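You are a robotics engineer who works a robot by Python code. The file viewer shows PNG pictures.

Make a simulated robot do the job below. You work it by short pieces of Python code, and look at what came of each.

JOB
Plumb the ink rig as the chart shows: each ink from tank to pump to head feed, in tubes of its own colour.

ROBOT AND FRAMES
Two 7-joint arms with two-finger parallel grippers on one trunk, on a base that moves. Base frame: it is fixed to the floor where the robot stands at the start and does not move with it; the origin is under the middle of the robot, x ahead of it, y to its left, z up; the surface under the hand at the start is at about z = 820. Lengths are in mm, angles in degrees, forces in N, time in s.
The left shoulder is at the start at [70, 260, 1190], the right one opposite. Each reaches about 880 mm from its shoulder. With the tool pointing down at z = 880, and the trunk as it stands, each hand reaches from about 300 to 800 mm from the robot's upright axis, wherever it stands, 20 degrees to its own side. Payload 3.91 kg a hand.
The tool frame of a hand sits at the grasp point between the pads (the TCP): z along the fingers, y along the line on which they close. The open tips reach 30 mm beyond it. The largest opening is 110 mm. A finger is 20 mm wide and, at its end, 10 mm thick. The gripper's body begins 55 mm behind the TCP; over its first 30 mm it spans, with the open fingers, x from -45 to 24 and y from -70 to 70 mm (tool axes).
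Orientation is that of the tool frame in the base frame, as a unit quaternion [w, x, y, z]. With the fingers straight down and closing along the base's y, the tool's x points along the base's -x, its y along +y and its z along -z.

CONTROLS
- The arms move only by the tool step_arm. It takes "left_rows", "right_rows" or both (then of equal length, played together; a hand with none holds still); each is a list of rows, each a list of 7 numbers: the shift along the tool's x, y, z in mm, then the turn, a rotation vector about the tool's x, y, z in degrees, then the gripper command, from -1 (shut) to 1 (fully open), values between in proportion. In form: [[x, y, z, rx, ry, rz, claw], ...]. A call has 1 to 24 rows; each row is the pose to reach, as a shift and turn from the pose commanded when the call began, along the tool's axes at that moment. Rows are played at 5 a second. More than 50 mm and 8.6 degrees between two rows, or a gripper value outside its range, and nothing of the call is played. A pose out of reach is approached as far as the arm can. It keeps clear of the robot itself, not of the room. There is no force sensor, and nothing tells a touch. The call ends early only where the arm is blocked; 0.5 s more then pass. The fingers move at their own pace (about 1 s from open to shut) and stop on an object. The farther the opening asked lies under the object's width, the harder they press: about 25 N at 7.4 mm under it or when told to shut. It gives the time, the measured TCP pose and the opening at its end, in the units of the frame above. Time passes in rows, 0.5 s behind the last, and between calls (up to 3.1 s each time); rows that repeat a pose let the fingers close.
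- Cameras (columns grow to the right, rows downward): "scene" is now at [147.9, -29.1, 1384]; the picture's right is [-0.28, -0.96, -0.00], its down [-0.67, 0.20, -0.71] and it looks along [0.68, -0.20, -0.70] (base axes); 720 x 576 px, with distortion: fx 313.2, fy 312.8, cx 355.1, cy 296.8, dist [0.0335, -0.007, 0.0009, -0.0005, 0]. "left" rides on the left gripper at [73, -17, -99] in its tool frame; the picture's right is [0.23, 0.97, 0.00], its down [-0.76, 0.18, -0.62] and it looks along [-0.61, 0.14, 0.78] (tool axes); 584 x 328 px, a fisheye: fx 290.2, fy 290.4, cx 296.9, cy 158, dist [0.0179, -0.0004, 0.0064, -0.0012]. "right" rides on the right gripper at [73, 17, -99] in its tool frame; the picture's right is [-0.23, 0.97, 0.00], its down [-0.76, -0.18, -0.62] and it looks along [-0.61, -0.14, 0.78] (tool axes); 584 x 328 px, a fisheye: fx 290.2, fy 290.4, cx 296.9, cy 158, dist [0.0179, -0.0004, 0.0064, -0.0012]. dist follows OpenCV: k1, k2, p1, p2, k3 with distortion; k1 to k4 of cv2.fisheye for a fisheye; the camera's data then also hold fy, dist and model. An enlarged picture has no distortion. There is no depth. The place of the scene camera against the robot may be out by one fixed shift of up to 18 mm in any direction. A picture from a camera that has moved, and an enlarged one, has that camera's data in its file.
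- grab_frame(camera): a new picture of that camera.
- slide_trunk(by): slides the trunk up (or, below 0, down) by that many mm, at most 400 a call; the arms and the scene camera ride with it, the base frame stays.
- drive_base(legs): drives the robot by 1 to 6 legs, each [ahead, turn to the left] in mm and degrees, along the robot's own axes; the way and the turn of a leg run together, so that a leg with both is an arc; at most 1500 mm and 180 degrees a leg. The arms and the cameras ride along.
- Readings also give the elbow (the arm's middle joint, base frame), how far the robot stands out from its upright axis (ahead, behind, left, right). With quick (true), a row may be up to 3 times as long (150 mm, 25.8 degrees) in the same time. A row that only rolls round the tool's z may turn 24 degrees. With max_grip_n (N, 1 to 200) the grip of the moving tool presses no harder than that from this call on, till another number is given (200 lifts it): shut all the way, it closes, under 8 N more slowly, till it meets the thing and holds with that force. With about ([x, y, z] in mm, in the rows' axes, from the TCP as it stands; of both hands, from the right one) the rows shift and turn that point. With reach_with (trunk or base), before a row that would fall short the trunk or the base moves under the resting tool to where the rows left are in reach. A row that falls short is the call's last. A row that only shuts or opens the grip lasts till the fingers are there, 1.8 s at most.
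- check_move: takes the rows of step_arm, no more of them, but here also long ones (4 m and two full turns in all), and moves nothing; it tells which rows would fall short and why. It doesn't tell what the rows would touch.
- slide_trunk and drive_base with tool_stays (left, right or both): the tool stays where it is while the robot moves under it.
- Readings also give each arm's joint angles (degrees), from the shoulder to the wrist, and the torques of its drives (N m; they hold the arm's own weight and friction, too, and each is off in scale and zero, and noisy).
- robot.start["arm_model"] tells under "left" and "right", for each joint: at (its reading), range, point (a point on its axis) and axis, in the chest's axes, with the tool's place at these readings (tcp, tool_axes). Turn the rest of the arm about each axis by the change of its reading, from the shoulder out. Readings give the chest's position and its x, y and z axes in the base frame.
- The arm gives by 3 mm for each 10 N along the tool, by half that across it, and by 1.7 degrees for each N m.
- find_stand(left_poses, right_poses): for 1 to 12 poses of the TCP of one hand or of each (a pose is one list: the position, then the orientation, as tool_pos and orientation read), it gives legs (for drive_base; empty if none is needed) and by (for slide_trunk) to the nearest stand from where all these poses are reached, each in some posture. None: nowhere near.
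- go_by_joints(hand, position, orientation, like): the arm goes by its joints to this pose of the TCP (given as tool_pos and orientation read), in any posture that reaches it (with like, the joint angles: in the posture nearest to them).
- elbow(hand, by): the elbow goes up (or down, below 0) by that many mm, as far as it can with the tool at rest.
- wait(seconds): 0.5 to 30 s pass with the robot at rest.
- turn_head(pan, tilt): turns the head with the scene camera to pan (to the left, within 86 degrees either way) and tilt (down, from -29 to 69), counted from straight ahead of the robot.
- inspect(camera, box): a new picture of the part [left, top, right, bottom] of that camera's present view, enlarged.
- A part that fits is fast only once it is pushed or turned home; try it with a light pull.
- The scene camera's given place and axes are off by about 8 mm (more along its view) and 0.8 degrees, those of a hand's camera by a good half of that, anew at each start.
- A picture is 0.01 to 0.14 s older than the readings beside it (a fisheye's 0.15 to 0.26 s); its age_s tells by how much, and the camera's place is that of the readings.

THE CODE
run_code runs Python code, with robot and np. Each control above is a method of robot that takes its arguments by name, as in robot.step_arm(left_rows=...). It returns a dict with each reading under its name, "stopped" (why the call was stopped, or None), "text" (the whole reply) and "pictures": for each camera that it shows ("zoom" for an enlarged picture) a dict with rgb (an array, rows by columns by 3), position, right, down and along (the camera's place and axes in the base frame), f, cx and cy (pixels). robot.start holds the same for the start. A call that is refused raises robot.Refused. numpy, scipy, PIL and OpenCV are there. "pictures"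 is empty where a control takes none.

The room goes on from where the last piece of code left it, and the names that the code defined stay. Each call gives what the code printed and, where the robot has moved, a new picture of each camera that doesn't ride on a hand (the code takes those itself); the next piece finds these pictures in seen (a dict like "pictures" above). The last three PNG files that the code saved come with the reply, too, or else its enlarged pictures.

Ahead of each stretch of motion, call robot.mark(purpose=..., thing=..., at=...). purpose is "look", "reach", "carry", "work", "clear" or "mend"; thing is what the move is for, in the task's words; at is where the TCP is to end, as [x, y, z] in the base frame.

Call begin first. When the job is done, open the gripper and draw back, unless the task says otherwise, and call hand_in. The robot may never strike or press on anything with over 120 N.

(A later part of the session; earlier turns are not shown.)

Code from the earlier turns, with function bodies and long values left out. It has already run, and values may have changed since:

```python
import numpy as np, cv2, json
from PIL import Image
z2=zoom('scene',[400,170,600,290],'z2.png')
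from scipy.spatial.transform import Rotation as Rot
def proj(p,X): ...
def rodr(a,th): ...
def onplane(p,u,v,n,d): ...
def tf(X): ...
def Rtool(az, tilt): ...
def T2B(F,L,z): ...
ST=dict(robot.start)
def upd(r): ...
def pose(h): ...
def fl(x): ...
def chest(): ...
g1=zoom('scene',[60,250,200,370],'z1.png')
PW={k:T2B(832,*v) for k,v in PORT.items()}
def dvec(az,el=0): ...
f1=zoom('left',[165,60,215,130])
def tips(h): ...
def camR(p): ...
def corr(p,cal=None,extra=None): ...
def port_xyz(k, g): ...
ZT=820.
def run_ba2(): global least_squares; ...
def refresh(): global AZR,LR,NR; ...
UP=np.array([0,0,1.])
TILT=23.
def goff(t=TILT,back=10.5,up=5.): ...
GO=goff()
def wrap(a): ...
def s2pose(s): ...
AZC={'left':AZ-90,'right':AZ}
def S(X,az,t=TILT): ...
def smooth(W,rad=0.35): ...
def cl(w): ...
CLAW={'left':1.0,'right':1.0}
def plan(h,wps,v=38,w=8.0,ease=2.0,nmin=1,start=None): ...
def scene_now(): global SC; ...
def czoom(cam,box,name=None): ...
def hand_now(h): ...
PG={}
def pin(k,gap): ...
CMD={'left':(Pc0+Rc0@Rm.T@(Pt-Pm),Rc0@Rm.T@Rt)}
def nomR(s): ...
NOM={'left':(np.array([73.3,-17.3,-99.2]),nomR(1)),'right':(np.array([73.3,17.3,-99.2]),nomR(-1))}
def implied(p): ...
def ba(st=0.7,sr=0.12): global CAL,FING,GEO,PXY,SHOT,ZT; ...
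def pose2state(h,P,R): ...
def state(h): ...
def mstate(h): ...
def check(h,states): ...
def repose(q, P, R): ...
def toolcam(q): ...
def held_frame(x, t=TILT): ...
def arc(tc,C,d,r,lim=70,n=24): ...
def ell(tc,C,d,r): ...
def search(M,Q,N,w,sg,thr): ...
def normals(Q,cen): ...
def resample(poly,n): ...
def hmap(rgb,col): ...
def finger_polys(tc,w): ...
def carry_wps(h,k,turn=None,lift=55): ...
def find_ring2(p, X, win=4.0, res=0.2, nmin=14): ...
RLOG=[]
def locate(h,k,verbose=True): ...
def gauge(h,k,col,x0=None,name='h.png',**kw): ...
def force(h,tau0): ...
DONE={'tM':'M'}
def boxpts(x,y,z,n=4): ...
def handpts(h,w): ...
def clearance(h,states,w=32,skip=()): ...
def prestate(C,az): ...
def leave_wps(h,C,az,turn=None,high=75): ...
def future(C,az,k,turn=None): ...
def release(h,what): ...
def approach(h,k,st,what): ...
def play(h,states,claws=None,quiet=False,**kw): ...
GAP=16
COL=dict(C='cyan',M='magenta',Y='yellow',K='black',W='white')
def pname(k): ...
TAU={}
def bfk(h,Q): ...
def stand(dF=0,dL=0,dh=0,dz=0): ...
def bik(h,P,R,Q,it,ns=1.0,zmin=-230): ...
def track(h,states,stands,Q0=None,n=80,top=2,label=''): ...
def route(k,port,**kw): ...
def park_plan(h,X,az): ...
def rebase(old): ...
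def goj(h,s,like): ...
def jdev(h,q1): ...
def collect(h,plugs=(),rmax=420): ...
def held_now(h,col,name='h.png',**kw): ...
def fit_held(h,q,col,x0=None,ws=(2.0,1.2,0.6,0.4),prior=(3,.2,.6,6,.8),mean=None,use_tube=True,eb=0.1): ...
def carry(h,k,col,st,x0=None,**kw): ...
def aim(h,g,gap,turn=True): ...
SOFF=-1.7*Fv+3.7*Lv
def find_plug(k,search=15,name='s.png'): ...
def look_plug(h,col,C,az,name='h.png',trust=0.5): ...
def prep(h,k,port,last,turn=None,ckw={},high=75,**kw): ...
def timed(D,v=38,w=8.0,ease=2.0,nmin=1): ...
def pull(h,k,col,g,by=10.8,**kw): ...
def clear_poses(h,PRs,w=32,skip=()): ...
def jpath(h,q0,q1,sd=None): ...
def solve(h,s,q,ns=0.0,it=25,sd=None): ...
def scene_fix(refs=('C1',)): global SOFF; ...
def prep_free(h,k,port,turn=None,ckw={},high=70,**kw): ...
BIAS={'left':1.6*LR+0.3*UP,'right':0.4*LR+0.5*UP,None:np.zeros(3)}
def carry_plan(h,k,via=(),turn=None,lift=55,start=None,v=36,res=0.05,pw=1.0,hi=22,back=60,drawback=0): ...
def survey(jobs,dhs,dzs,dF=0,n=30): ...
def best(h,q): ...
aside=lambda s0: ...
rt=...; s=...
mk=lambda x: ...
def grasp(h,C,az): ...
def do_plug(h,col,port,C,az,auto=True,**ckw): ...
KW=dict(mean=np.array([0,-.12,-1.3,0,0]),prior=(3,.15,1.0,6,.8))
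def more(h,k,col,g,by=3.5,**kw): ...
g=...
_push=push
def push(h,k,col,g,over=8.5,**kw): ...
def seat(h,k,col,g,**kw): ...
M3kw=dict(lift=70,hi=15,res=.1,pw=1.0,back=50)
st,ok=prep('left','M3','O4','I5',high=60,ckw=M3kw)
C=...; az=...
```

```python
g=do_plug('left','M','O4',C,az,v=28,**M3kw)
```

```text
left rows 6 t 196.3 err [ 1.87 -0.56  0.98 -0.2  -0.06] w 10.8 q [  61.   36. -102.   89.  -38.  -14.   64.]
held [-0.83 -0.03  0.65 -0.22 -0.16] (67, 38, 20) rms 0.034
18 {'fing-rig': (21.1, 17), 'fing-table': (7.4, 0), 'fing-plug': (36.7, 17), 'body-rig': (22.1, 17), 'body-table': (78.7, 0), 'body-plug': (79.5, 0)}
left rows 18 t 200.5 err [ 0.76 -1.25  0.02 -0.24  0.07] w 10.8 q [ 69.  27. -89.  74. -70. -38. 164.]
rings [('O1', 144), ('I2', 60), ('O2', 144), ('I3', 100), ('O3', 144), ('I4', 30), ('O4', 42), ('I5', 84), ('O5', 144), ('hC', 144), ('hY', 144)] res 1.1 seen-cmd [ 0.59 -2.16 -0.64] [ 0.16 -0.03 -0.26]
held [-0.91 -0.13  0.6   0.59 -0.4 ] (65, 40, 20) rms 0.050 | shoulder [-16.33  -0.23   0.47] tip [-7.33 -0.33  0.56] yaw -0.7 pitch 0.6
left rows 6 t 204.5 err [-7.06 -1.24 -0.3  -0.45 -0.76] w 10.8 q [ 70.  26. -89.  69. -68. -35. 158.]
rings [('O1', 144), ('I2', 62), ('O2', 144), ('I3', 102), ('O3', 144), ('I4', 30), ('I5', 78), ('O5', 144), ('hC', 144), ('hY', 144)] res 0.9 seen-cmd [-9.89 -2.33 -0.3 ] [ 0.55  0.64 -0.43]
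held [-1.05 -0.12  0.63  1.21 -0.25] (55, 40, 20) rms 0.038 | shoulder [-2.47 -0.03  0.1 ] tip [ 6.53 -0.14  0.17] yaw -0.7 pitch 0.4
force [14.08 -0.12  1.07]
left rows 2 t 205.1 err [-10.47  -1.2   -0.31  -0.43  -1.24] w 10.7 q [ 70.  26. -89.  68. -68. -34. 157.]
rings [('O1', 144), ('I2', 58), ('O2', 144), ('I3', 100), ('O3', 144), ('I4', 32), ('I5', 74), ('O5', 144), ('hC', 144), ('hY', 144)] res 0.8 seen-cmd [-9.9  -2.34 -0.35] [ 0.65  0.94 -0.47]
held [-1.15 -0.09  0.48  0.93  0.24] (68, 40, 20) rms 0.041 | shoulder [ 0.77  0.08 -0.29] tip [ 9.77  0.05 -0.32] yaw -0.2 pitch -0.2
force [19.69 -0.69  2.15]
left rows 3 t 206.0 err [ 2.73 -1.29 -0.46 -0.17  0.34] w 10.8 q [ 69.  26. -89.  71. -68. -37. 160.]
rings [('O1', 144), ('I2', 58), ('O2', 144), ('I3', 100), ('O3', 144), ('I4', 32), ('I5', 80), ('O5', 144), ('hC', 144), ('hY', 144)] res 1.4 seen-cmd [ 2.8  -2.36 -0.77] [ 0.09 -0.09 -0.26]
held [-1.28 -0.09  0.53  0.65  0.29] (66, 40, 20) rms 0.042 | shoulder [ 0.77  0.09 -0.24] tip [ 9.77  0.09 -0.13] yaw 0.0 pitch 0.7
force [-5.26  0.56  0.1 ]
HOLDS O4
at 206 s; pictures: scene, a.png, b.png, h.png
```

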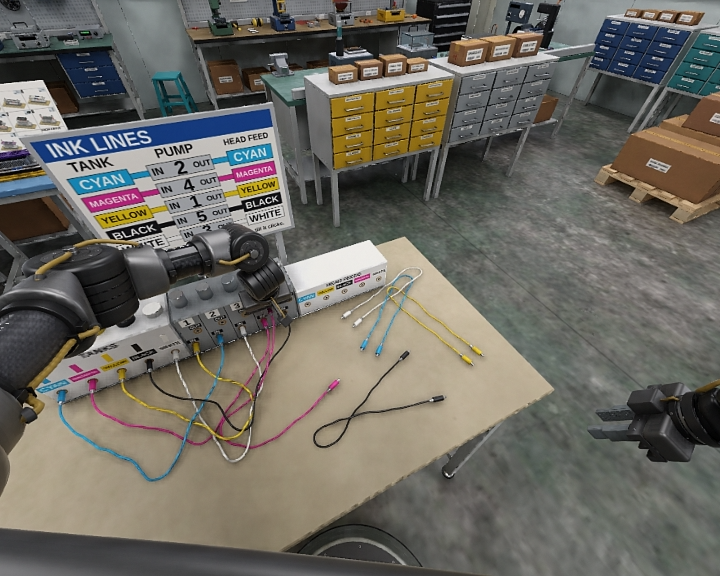

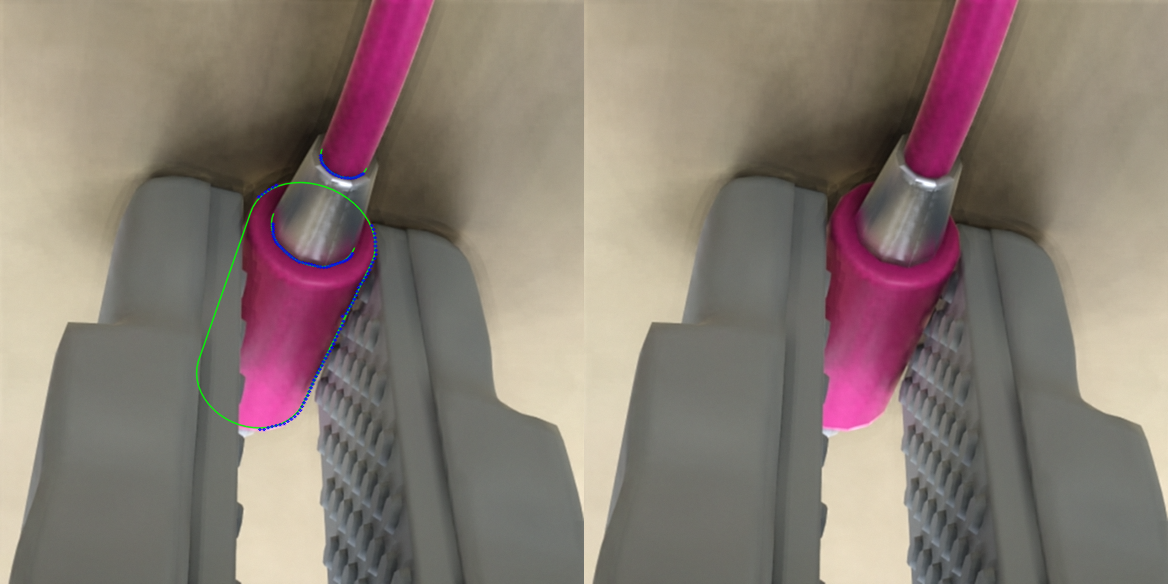

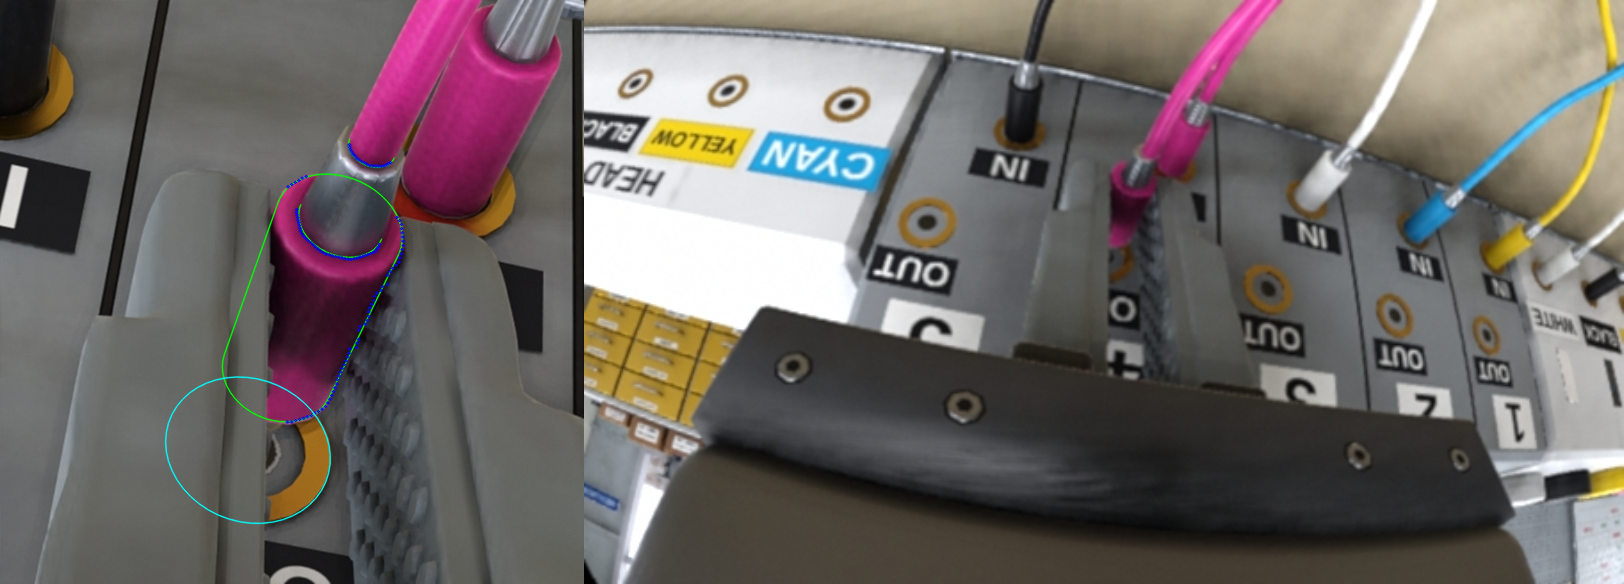

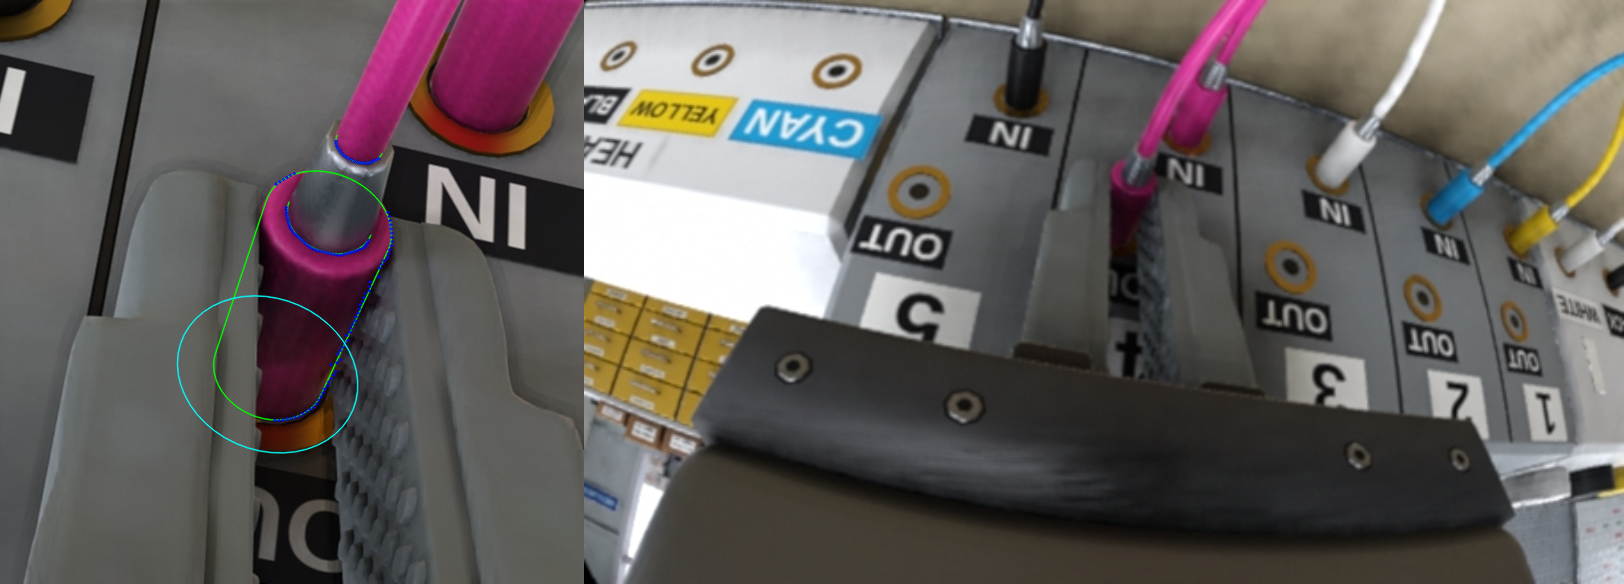

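```python
def wire(im,p,P,R,x,y,z,col):
    V=np.array([[a_,b_,c__] for a_ in x for b_ in y for c__ in z],float);uv=proj(p,P+V@R.T)
    for i in range(8):
        for j in range(i):
            if bin(i^j).count('1')==1: cv2.line(im,tuple(np.round(uv[i]).astype(int)),tuple(np.round(uv[j]).astype(int)),col,1,cv2.LINE_AA)
P_,R_=implied(f1);q=corr(g1);im=g1['rgb'].copy()
wire(im,q,P_,R_,(-19,19),(-53,53),(-75,-56),(0,255,0));wire(im,q,P_,R_,(-24,24),(-68,68),(-118,-78),(255,0,0));wire(im,q,P_,R_,(-45,-20),(-20,20),(-100,-62),(0,255,255))
Image.fromarray(im).save('a.png')
Sn=scene_now();q=czoom('scene',[590,360,720,470]);P_,R_=pose('right');im=q['rgb'].copy();P_=P_-SOFF
wire(im,q,P_,R_,(-19,19),(-53,53),(-75,-56),(0,255,0));wire(im,q,P_,R_,(-24,24),(-68,68),(-118,-78),(255,0,0));wire(im,q,P_,R_,(-45,-20),(-20,20),(-100,-62),(0,255,255))
Image.fromarray(im).save('b.png')
q=czoom('scene',[330,235,450,335],'c.png')
q2=corr(z2)
for uv in [(595,343),(590,352),(163,318),(160,327)]:
    X=onplane(q2,*uv,NR,PW['hK']@NR);print(uv,(X-PW['I3'])@LR,X[2]-ZT)
```

```text
(595, 343) -456.1861593963382 108.60444065396484
(590, 352) -456.2252526965941 101.1009657616313
(163, 318) -162.12195864894034 114.78289792140606
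(160, 327) -161.53689169109512 107.29091634001827
at 206 s; pictures: a.png, b.png, c.png
```

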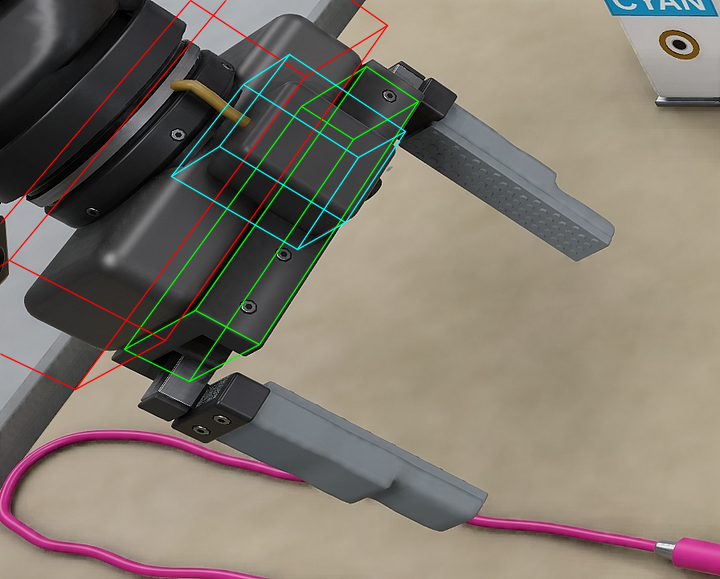

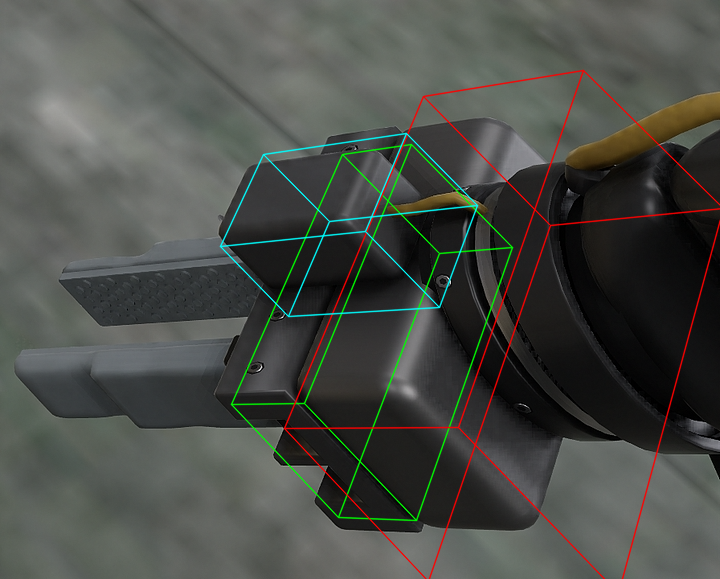

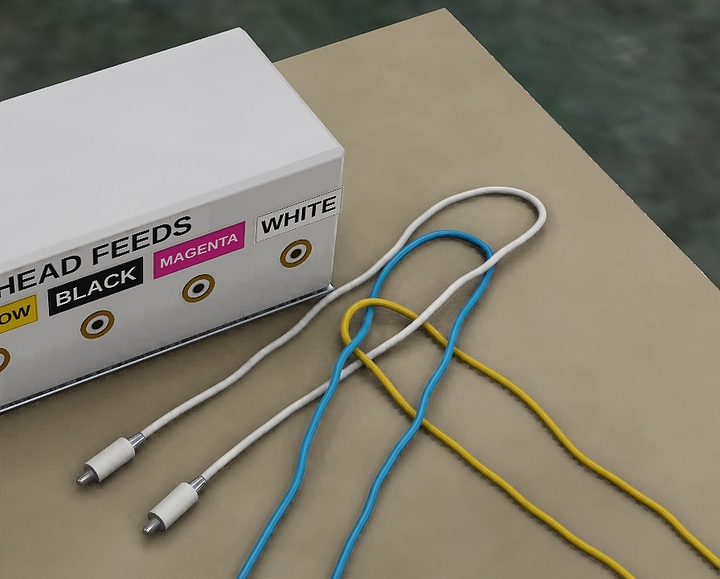

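```python
st=park_plan('left',T2B(635,90,1010),AZR-85);ck=check('left',st);assert ck=='every row is in reach',ck
release('left','magenta plug in pump 4 OUT')
robot.mark(purpose='clear',thing='magenta plug in pump 4 OUT',at=fl(s2pose(st[-1])[0]))
play('left',st)
# roll as a sixth state value, and a switchable hold
_Rt=Rtool
def s2pose(s):
    R=_Rt(s[3],s[4])
    if len(s)>5 and s[5]: R=rodr(dvec(s[3]),np.radians(s[5]))@R
    return np.array(s[:3])-R@GO,R
def S(X,az,t=None,roll=0.): return np.r_[X,az,TILT if t is None else t,roll]
def pose2state(h,P,R):
    # plug direction is the level line in the tool's x-z plane
    f=np.cross(R[:,1],UP);az=np.degrees(np.arctan2(f[1],f[0]));az=AZC[h]+wrap(az-AZC[h]);f=dvec(az)
    roll=np.degrees(np.arcsin(R[2,1]));R0=rodr(f,-np.radians(roll))@R
    return np.r_[P+R@GO,az,np.degrees(np.arctan2(R0[:,2]@f,-R0[2,2])),roll]
def _timed(D,v=38,w=8.0,ease=2.0,nmin=1):
    ps=[s2pose(s) for s in D]
    c=[max(np.linalg.norm(q[0]-p[0])/v,np.degrees(Rot.from_matrix(p[1].T@q[1]).magnitude())/w)+1e-9 for p,q in zip(ps[:-1],ps[1:])]
    s=np.r_[0,np.cumsum(c)];n=max(nmin,int(np.ceil(s[-1]+ease)))
    tt=np.linspace(0,n,n*20+1);vel=np.clip(np.minimum(tt,n-tt)/max(min(ease,n/2),1e-6),0,1);u=np.r_[0,np.cumsum((vel[1:]+vel[:-1])/2)];u=u[20::20]/u[-1]*s[-1]
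    return np.stack([np.interp(u,s,D[:,i]) for i in range(D.shape[1])],1)
def held_frame(x):
    R=_Rt(0,TILT).T;return GO+R@x[:3],R@dvec(x[4],x[3])
def shift(s,d): s=np.array(s,float);s[:3]+=d;return s
def more(h,k,col,g,by=3.5,**kw):
    s0=state(h);play(h,[shift(s0,NR*u*by) for u in (.7,1)])
    g2=gauge(h,k,col,g['x'],**kw);g2['F']=force(h,TAU[h]);print('force',g2['F']);return g2
def pull(h,k,col,g,by=10.8,**kw):
    s0=state(h);play(h,[shift(s0,-NR*u*by) for u in ((.45,.85,1) if by>4 else (1,))])
    g2=gauge(h,k,col,g['x'],**kw);g2['F']=force(h,TAU[h]);print('force',g2['F'])
    if g2['sh'][0]>-0.8 and (g2['F'][0]<-1.5 or (g2['P']-CMD[h][0])@NR>2): DONE[k]=col;print('HOLDS',k)
    return g2
def push(h,k,col,g,over=8.5,**kw):
    TAU[h]=np.array(ST[h+'_joint torques']);gap=min(11.5,-g['sh'][0]-0.3)
    s2=aim(h,g,gap);s3=shift(s2,NR*(gap+over));lat=np.hypot(g['tip'][1],g['tip'][2])
    st=([s2,s2+(s3-s2)*.06] if lat>1.6 else [s2])+[s2+(s3-s2)*u for u in (.22,.47,.72,.92,.99,1.0)]
    ck=check(h,st);assert ck=='every row is in reach',ck
    robot.mark(purpose='work',thing=f'{COL[col]} plug into the {pname(k)}',at=fl(s2pose(S(pin(k,0),AZR))[0]))
    play(h,st);g2=gauge(h,k,col,g['x'],**kw);g2['F']=force(h,TAU[h]);print('force',g2['F']);return g2
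def handpts(h,w):
    s=-1 if h=='left' else 1
    fing=np.vstack([boxpts((-10,10),(sg*w/2,sg*(w/2+10)),(5,30)) for sg in(-1,1)]+[boxpts((-10,10),(sg*w/2,sg*(w/2+17)),(-55,5)) for sg in(-1,1)])
    body=np.vstack([boxpts((-22,22),(-58,58),(-115,-55),8),boxpts((-45,-20),(-22,22),(-100,-55),5),boxpts((-45,45),(-45,45),(-200,-115))])
    cam=np.array([82,s*19,-111])+boxpts((-21,21),(-21,21),(-21,21))@NOM[h][1].T
    return fing,np.vstack([body,cam])
def set_hold(t,back,up):
    global TILT,GO
    TILT=float(t);GO=goff(t,back,up)
s=S(PG['W3'][0],PG['W3'][1],4,-7);print(pose2state('right',*s2pose(s)),s)
set_hold(4,11.5,3.6);C,az=PG['W3'];sg=S(C,az-3,4,-7)
print(clearance('right',[sg],18),clearance('right',[S(pin('hW',0),AZR)],11))
rt=[shift(sg,UP*30),sg,S(C+50*UP-40*NR,az-5,4,-5),S(pin('hW',110)+25*UP+60*LR,AZR+50),S(pin('hW',70)+15*UP,AZR+5),S(pin('hW',16),AZR),S(pin('hW',-9),AZR)]
for dh in (36,46,52):
    for dz in (0,-50): track('right',rt,stand(dh=dh,dz=dz),top=1,label=f'{dh} {dz}',n=40)
set_hold(23,10.5,5)
```

```text
Traceback (most recent call last):
  File "code94", line 2, in <module>
    st=park_plan('left',T2B(635,90,1010),AZR-85);ck=check('left',st);assert ck=='every row is in reach',ck
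                                                                            ^^^^^^^^^^^^^^^^^^^^^^^^^^^
AssertionError: left hand would fall short: row 7, 8, 9, 10, 11, 12, 13, 14, 15, 16 (row 7: the arm would meet the robot's body; short by 20.0 mm and 8.0 degrees; another posture of the arm reaches the last pose; with reach_with the robot looks for a place from which the rows are in reach)
at 206 s; pictures: scene
```

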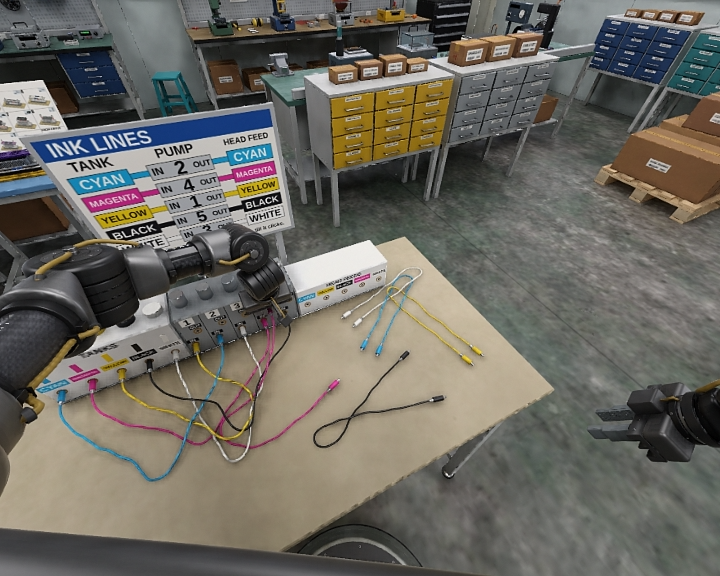

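```python
_Rt=Rtool
def s2pose(s):
    R=_Rt(s[3],s[4])
    if len(s)>5 and s[5]: R=rodr(dvec(s[3]),np.radians(s[5]))@R
    return np.array(s[:3])-R@GO,R
def S(X,az,t=None,roll=0.): return np.r_[X,az,TILT if t is None else t,roll]
def pose2state(h,P,R):
    f=np.cross(R[:,1],UP);az=np.degrees(np.arctan2(f[1],f[0]));az=AZC[h]+wrap(az-AZC[h]);f=dvec(az)
    roll=np.degrees(np.arcsin(R[2,1]));R0=rodr(f,-np.radians(roll))@R
    return np.r_[P+R@GO,az,np.degrees(np.arctan2(R0[:,2]@f,-R0[2,2])),roll]
def _timed(D,v=38,w=8.0,ease=2.0,nmin=1):
    ps=[s2pose(s) for s in D]
    c=[max(np.linalg.norm(q[0]-p[0])/v,np.degrees(Rot.from_matrix(p[1].T@q[1]).magnitude())/w)+1e-9 for p,q in zip(ps[:-1],ps[1:])]
    s=np.r_[0,np.cumsum(c)];n=max(nmin,int(np.ceil(s[-1]+ease)))
    tt=np.linspace(0,n,n*20+1);vel=np.clip(np.minimum(tt,n-tt)/max(min(ease,n/2),1e-6),0,1);u=np.r_[0,np.cumsum((vel[1:]+vel[:-1])/2)];u=u[20::20]/u[-1]*s[-1]
    return np.stack([np.interp(u,s,D[:,i]) for i in range(D.shape[1])],1)
def held_frame(x):
    R=_Rt(0,TILT).T;return GO+R@x[:3],R@dvec(x[4],x[3])
def shift(s,d): s=np.array(s,float);s[:3]+=d;return s
def more(h,k,col,g,by=3.5,**kw):
    s0=state(h);play(h,[shift(s0,NR*u*by) for u in (.7,1)])
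    g2=gauge(h,k,col,g['x'],**kw);g2['F']=force(h,TAU[h]);print('force',g2['F']);return g2
def pull(h,k,col,g,by=10.8,**kw):
    s0=state(h);play(h,[shift(s0,-NR*u*by) for u in ((.45,.85,1) if by>4 else (1,))])
    g2=gauge(h,k,col,g['x'],**kw);g2['F']=force(h,TAU[h]);print('force',g2['F'])
    if g2['sh'][0]>-0.8 and (g2['F'][0]<-1.5 or (g2['P']-CMD[h][0])@NR>2): DONE[k]=col;print('HOLDS',k)
    return g2
def push(h,k,col,g,over=8.5,**kw):
    TAU[h]=np.array(ST[h+'_joint torques']);gap=min(11.5,-g['sh'][0]-0.3)
    s2=aim(h,g,gap);s3=shift(s2,NR*(gap+over));lat=np.hypot(g['tip'][1],g['tip'][2])
    st=([s2,s2+(s3-s2)*.06] if lat>1.6 else [s2])+[s2+(s3-s2)*u for u in (.22,.47,.72,.92,.99,1.0)]
    ck=check(h,st);assert ck=='every row is in reach',ck
    robot.mark(purpose='work',thing=f'{COL[col]} plug into the {pname(k)}',at=fl(s2pose(S(pin(k,0),AZR))[0]))
    play(h,st);g2=gauge(h,k,col,g['x'],**kw);g2['F']=force(h,TAU[h]);print('force',g2['F']);return g2
def handpts(h,w):
    s=-1 if h=='left' else 1
    fing=np.vstack([boxpts((-10,10),(sg*w/2,sg*(w/2+10)),(5,30)) for sg in(-1,1)]+[boxpts((-10,10),(sg*w/2,sg*(w/2+17)),(-55,5)) for sg in(-1,1)])
    body=np.vstack([boxpts((-22,22),(-58,58),(-115,-55),8),boxpts((-45,-20),(-22,22),(-100,-55),5),boxpts((-45,45),(-45,45),(-200,-115))])
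    cam=np.array([82,s*19,-111])+boxpts((-21,21),(-21,21),(-21,21))@NOM[h][1].T
    return fing,np.vstack([body,cam])
def set_hold(t,back,up):
    global TILT,GO
    TILT=float(t);GO=goff(t,back,up)
s0=state('left');print(s0)
stp=plan('left',[S(s0[:3]+18*UP-14*NR,s0[3]-1),S(s0[:3]+28*UP-60*NR,s0[3]-25),S(T2B(670,-20,960),AZR-60),S(T2B(635,90,1000),AZR-88)],v=42)
print(len(stp),check('left',stp),clearance('left',stp,28,skip=['O4']))
s=S(PG['W3'][0],PG['W3'][1],4,-7);print(pose2state('right',*s2pose(s)),s)
set_hold(4,11.5,3.6);C,az=PG['W3'];sg=S(C,az-3,4,-7)
print(clearance('right',[sg],18),clearance('right',[S(pin('hW',0),AZR)],11))
rt=[shift(sg,UP*30),sg,S(C+50*UP-40*NR,az-5,4,-5),S(pin('hW',110)+25*UP+60*LR,AZR+50),S(pin('hW',70)+15*UP,AZR+5),S(pin('hW',16),AZR),S(pin('hW',-9),AZR)]
for dh in (36,46,52):
    for dz in (0,-50): track('right',rt,stand(dh=dh,dz=dz),top=1,label=f'{dh} {dz}',n=40)
set_hold(23,10.5,5)
```

```text
[ 724.32 -348.6   910.41  -20.76   23.      0.  ]
15 every row is in reach {'fing-rig': (11.7, 0), 'fing-table': (94.4, 0), 'fing-plug': (43.7, 0), 'body-rig': (14.7, 0), 'body-table': (165.8, 0), 'body-plug': (122.0, 0)}
[ 609.6  -531.12  824.8    85.89    4.     -7.  ] [ 609.6  -531.12  824.8    85.89    4.     -7.  ]
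{'fing-rig': (30.7, 0), 'fing-table': (0.1, 0), 'fing-plug': (153.4, 0), 'body-rig': (3.0, 0), 'body-table': (78.7, 0), 'body-plug': (135.0, 0)} {'fing-rig': (4.5, 0), 'fing-table': (41.2, 0), 'fing-plug': (283.2, 0), 'body-rig': (15.3, 0), 'body-table': (125.1, 0), 'body-plug': (259.4, 0)}
36 0 right margin -50 J,row [3 0] start [  60.   19. -167.   -8.   57.   58. -192.] end [  69.   21. -167.   12.   -1.   55. -192.] elbow z 277
36 -50 right margin 1 J,row [6 3] start [ 39.   6.  28.  60. -56. -97. -69.] end [ 51.  19.  15.  35. -11. -84.  -8.] elbow z 202
46 0 right margin 18 J,row [4 6] start [ 60.  48. -84.  63. -59.  -8.  12.] end [  69.   36. -119.   20.  -51.   29.  105.] elbow z 408
46 -50 right margin 22 J,row [5 3] start [  78.   51. -110.   74.  -52.    1.   26.] end [  75.   45. -108.   35.  -60.   16.  102.] elbow z 423
52 0 right margin 29 J,row [5 6] start [  70.   57. -108.   73.  -45.   -0.   25.] end [  66.   51. -102.   34.  -55.   15.  101.] elbow z 442
52 -50 right margin 25 J,row [5 3] start [  78.   61. -110.   81.  -50.   -1.   28.] end [  74.   57. -106.   47.  -58.   12.  106.] elbow z 432
at 206 s; pictures: scene
```

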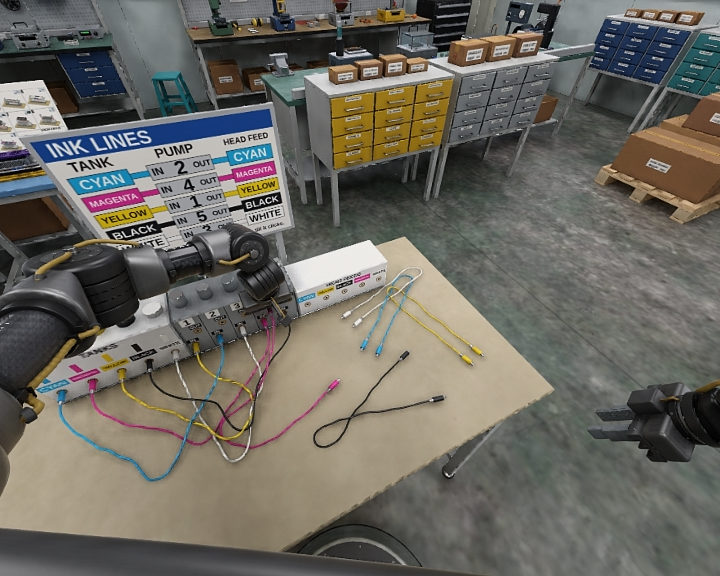

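```python
release('left','magenta plug in pump 4 OUT')
robot.mark(purpose='clear',thing='magenta plug in pump 4 OUT',at=fl(s2pose(stp[-1])[0]))
play('left',stp)
C,az=PG['W3']
robot.mark(purpose='reach',thing='second white tube, first plug',at=fl(s2pose(S(C,az))[0]))
old=chest();r=upd(robot.drive_base(legs=[[0,50]]));print(r['stopped'],ST['robot x, y, heading'])
r=upd(robot.turn_head(pan=-22,tilt=44));rebase(old);print(state('right'),tf(state('right')[:3]))
```

```text
left rows 15 t 209.8 err [ 1.82 -2.39  2.17 -0.1  -0.01  0.01] w 28.0 q [ 72.  72. -92. 124. -54. -11.  78.]
None [103.4, -15.5, -1.4]
left ridden vs read [-0.72  1.09 -0.9 ] [-0.04 -0.01 -0.03]
right ridden vs read [ 0.64 -3.45  0.69] [ 0.07 -0.05 -0.16]
[ 463.44 -423.41  999.44   47.69   23.08   -0.1 ] [ 581.8  -235.72  999.44]
at 214 s; pictures: scene
```

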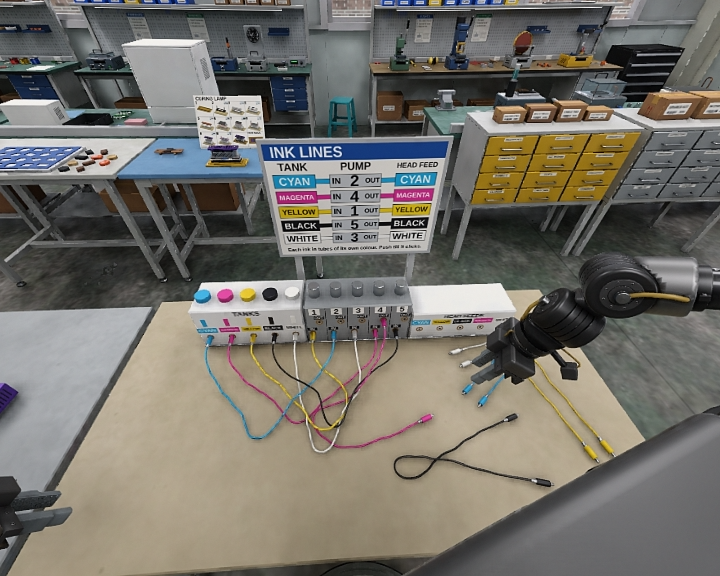

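```python
scene_fix(('Y3','Y4','C3'));find_plug('W3')
set_hold(1.5,11.5,3.5)
C,az=PG['W3'];azg=az-5;RL=-9
sg=S(C,azg,None,RL);tz=s2pose(sg)[1][:,2]
pre=shift(sg,-28*tz)
st=plan('right',[shift(sg,-75*tz-25*NR),pre],v=32)
def w3carry(s0): return plan('right',[shift(s0,-40*s2pose(s0)[1][:,2]-12*NR),S(pin('hW',95)+25*UP+75*LR,AZR+62,None,-3),S(pin('hW',62)+14*UP,AZR+8),S(pin('hW',GAP)+BIAS['right'],AZR)],v=28,start=s0)
fut=w3carry(sg)
print(len(st),clearance('right',st,28));print(clearance('right',[pre,(pre+sg)/2,sg],18));print(len(fut),clearance('right',fut,11))
ck=check('right',list(st[1::2])+[st[-1],sg]+list(fut[1::2])+[fut[-1],S(pin('hW',-13),AZR)]);print(ck,check('right',st))
```

```text
Y3 offset [1.07 0.5  0.  ]
Y4 offset [1.3  0.48 0.  ]
C3 offset [1.4  0.65 0.  ]
W3 scene [ 756.28 -285.98  824.77] az 107.2 moved 0.1 rms 0.11 n 83
11 {'fing-rig': (31.3, 10), 'fing-table': (26.4, 10), 'fing-plug': (153.5, 10), 'body-rig': (15.3, 10), 'body-table': (104.7, 10), 'body-plug': (145.4, 10)}
{'fing-rig': (32.0, 2), 'fing-table': (-0.4, 2), 'fing-plug': (153.1, 2), 'body-rig': (7.3, 2), 'body-table': (77.1, 2), 'body-plug': (131.9, 2)}
18 {'fing-rig': (20.5, 17), 'fing-table': (6.2, 0), 'fing-plug': (153.8, 0), 'body-rig': (10.1, 0), 'body-table': (83.2, 0), 'body-plug': (134.8, 0)}
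every row is in reach every row is in reach
at 214 s; pictures: scene, s.png
```

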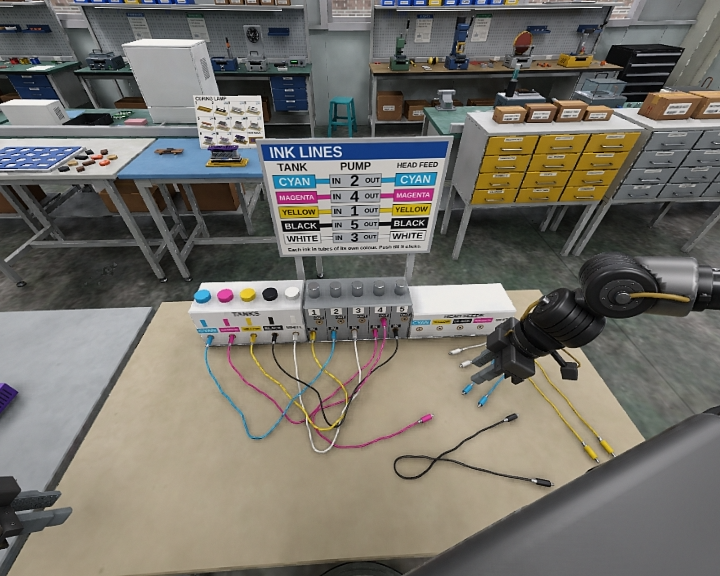

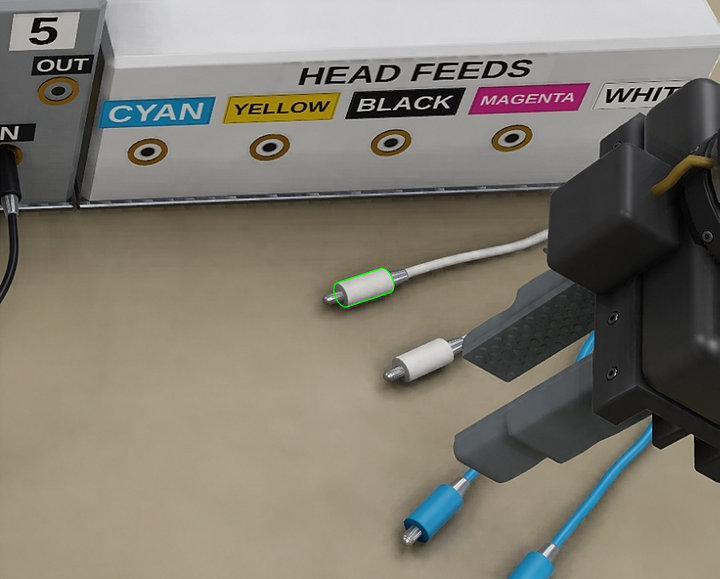

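```python
robot.mark(purpose='reach',thing='second white tube, first plug',at=fl(s2pose(sg)[0]))
play('right',st,cl(20))
P_,R_,H=locate('right','hY')
C2,az2=look_plug('right','W',C,az)
print(tf(C2)-tf(C),az2-az)
czoom('scene',[420,290,520,370],'s.png')
```

```text
right rows 11 t 216.3 err [ 0.36 -1.06  0.15 -0.07  0.05  0.25] w 19.7 q [ 62.  56. -93.  74. -51. -10.  22.]
rings [('hY', 144), ('hK', 144)] res 0.5 seen-cmd [-2.6  -0.41  2.35] [0.13 0.02 0.18]
hand cam: along -1.24 side -1.87 daz -0.0 rms 0.09 n 84 best-cmd [ 0.03 -0.26 -0.1 ]
[1.85 0.18 0.1 ] -0.016346913687641518
at 216 s; pictures: scene, h.png, s.png
```

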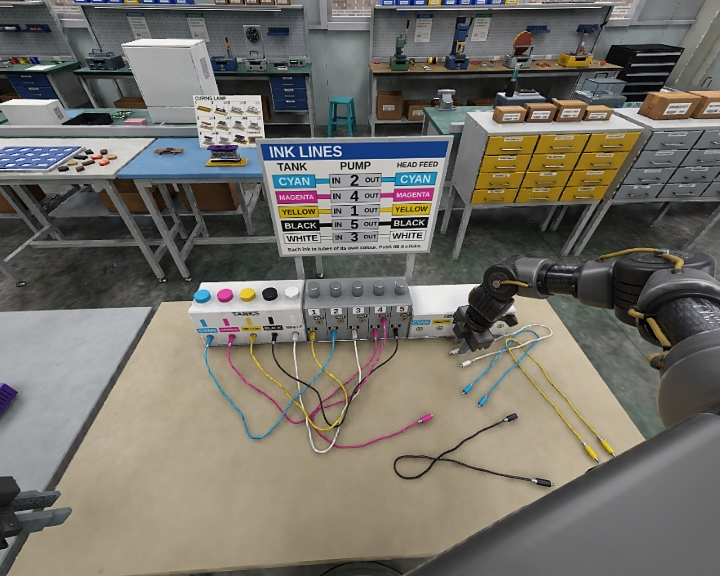

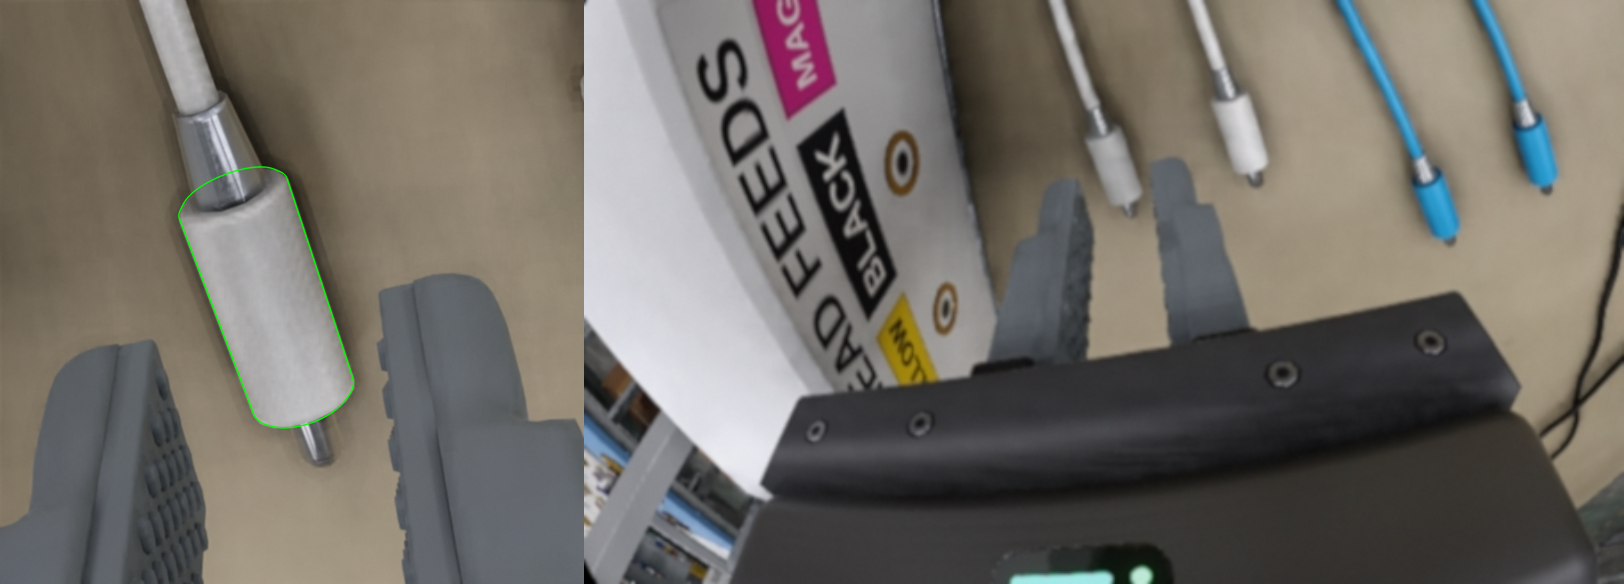

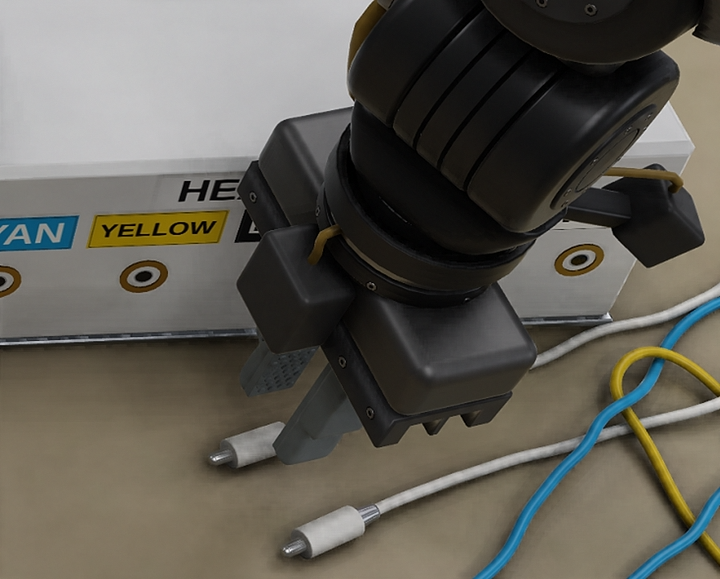

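```python
sg=S(C+0.9*NR+0.5*UP,azg,None,RL)
st=list(plan('right',[sg],v=9,ease=1.5))
play('right',st+[st[-1]],[CLAW['right']]*len(st)+[-1.0])
o=held_now('right','W','a.png',prior=(3,.2,.8,4,.8),mean=np.array([0,0,0,0,0.]))
czoom('scene',[420,290,520,370],'s.png')
```

```text
right rows 7 t 218.0 err [-1.35 -1.18  1.3  -0.23 -0.01  0.17] w 11.3 q [ 60.  53. -94.  68. -48.  -8.  20.]
held [ 1.82 -0.07  0.46  1.95 -0.81] (60, 40, 20) rms 0.047
at 218 s; pictures: scene, a.png, s.png
```

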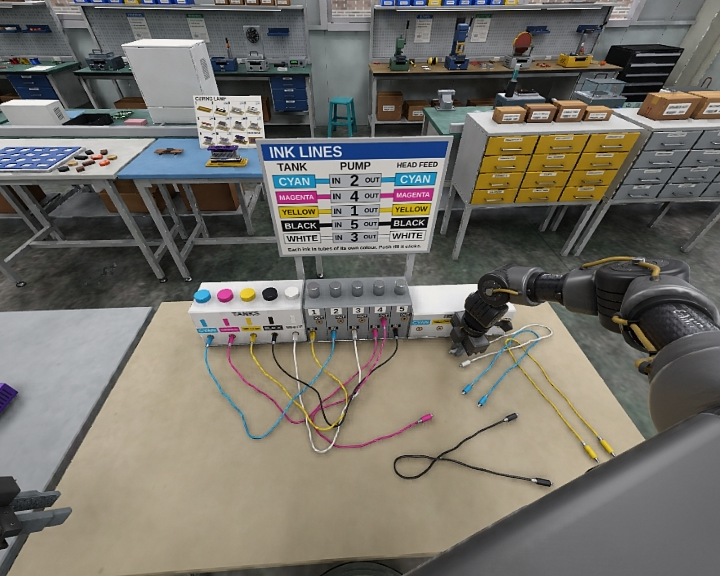

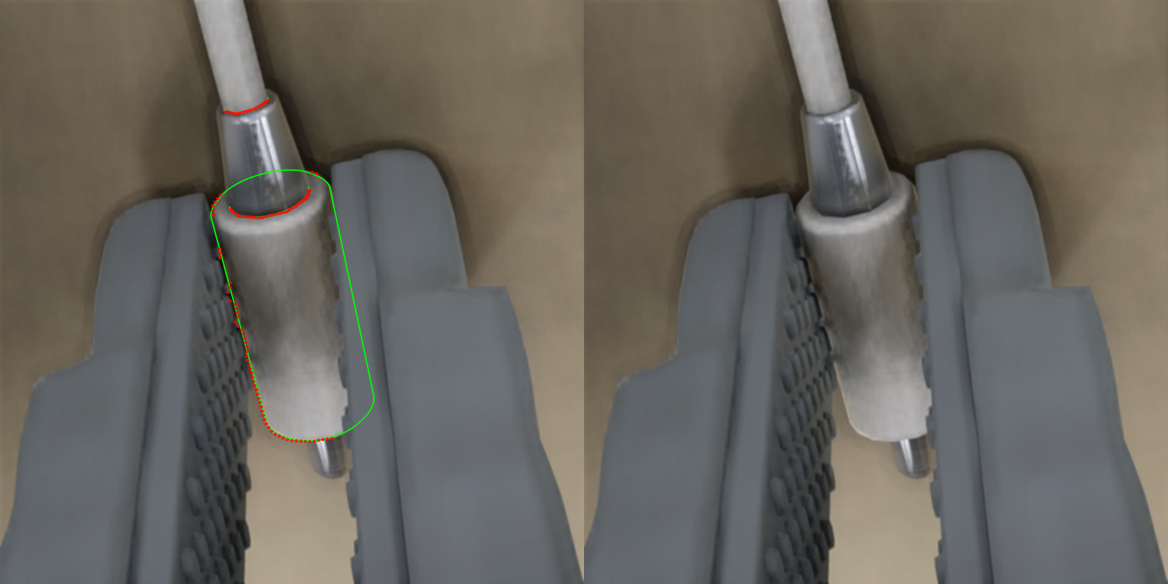

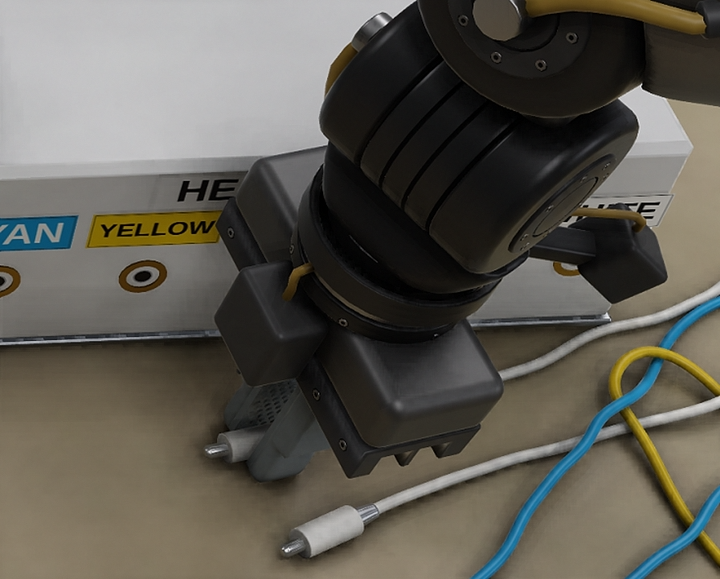

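```python
KW=dict(prior=(3,.2,.7,4,.8),mean=np.array([0,0,0.1,0,0.]))
g=carry('right','hW','W',w3carry(state('right')),o['x'],**KW)
```

```text
18 {'fing-rig': (20.5, 17), 'fing-table': (6.7, 0), 'fing-plug': (153.8, 0), 'body-rig': (9.2, 0), 'body-table': (83.7, 0), 'body-plug': (134.8, 0)}
right rows 18 t 222.1 err [ 0.1  -0.21  0.32 -0.22  0.14 -0.05] w 11.3 q [ 61.  51. -82.  33. -65.   2.  91.]
rings [('hY', 144), ('hK', 144), ('hM', 144), ('hW', 54)] res 0.3 seen-cmd [ 0.22 -1.22  0.65] [-0.1  -0.02 -0.07]
held [ 1.86 -0.03  0.49  2.1  -0.06] (68, 40, 20) rms 0.048 | shoulder [-13.9   -0.92   2.13] tip [-4.91 -0.94  2.47] yaw -0.1 pitch 2.2
at 222 s; pictures: scene, h.png
```

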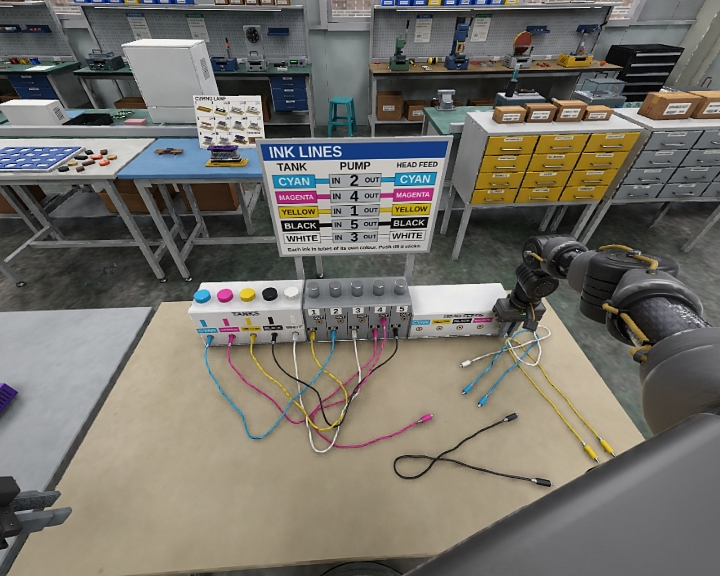

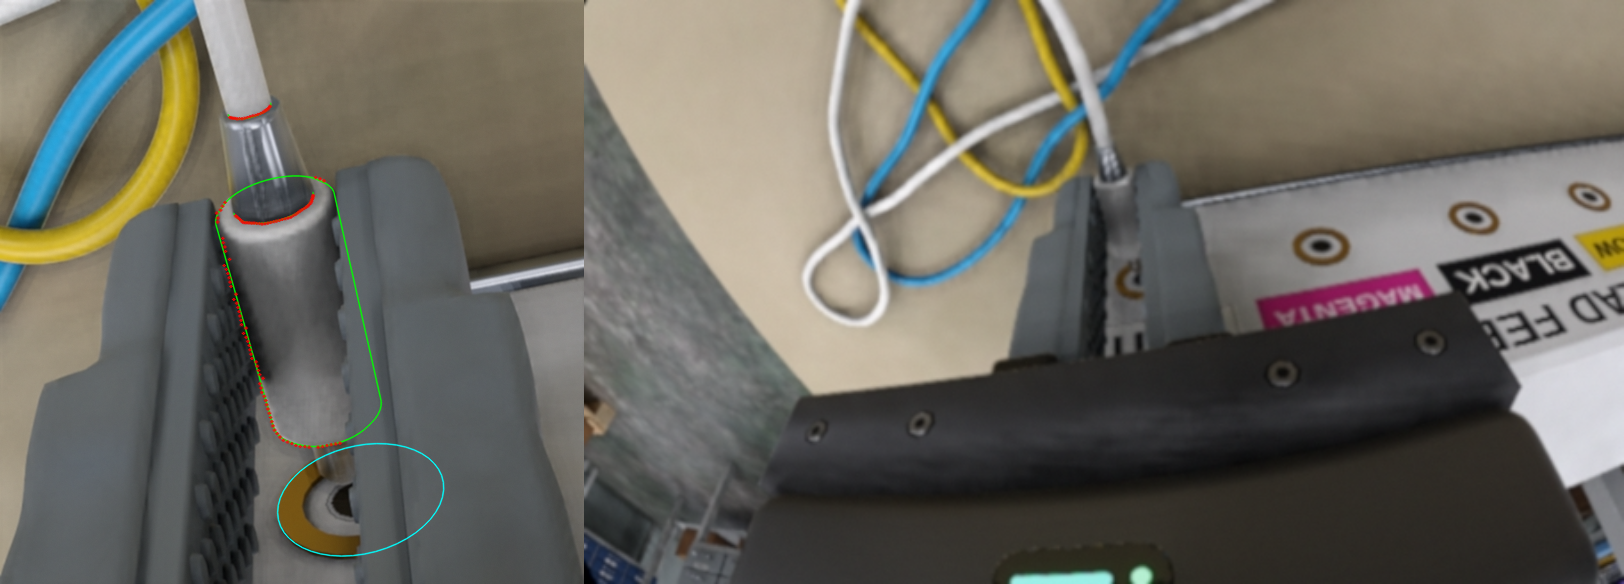

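```python
g['tip'][2]=1.3
def seat(h,k,col,g,tol=1.4,**kw):
    g=push(h,k,col,g,**kw)
    ok=lambda g:np.hypot(*g['tip'][1:])<tol and len(RLOG[-1][2])>=2
    if -3.6<g['sh'][0]<-0.9 and ok(g): g=more(h,k,col,g,**kw)
    if g['sh'][0]>-0.9 and ok(g): g=pull(h,k,col,g,by=float(np.clip(-(g['P']-CMD[h][0])@NR+3.2,9,13.5)),**kw)
    return g
g=seat('right','hW','W',g,tol=2.2,**KW)
find_plug('W4')
```

```text
right rows 8 t 223.9 err [-8.43 -1.4   3.38 -0.22 -1.01 -0.14] w 11.3 q [  66.   40. -111.   16.  -59.   28.   97.]
rings [('hY', 144), ('hK', 144), ('hM', 144), ('hW', 32)] res 0.2 seen-cmd [-8.13 -1.06  1.96] [ 0.15  1.04 -0.25]
held [ 1.67 -0.09  0.18  0.49 -0.51] (68, 40, 20) rms 0.042 | shoulder [-0.54 -0.1   1.15] tip [ 8.46 -0.22  1.07] yaw -0.8 pitch -0.5
force [15.06 -0.59  7.39]
right rows 3 t 224.8 err [ 2.18 -0.21  1.64 -0.23  0.54 -0.32] w 11.3 q [ 65.  47. -96.  28. -61.  12.  94.]
rings [('hY', 144), ('hK', 144), ('hM', 144), ('hW', 32)] res 0.3 seen-cmd [ 2.37 -1.01  1.37] [-0.48 -0.33 -0.19]
held [ 1.76 -0.05  0.31  1.44 -0.37] (65, 40, 20) rms 0.043 | shoulder [-0.58 -0.02  1.35] tip [ 8.41 -0.11  1.65] yaw -0.6 pitch 1.9
force [-3.84  3.27 -3.54]
HOLDS hW
W4 scene [ 713.95 -302.04  824.77] az 112.2 moved 0.5 rms 0.21 n 86
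at 225 s; pictures: scene, h.png, s.png
```

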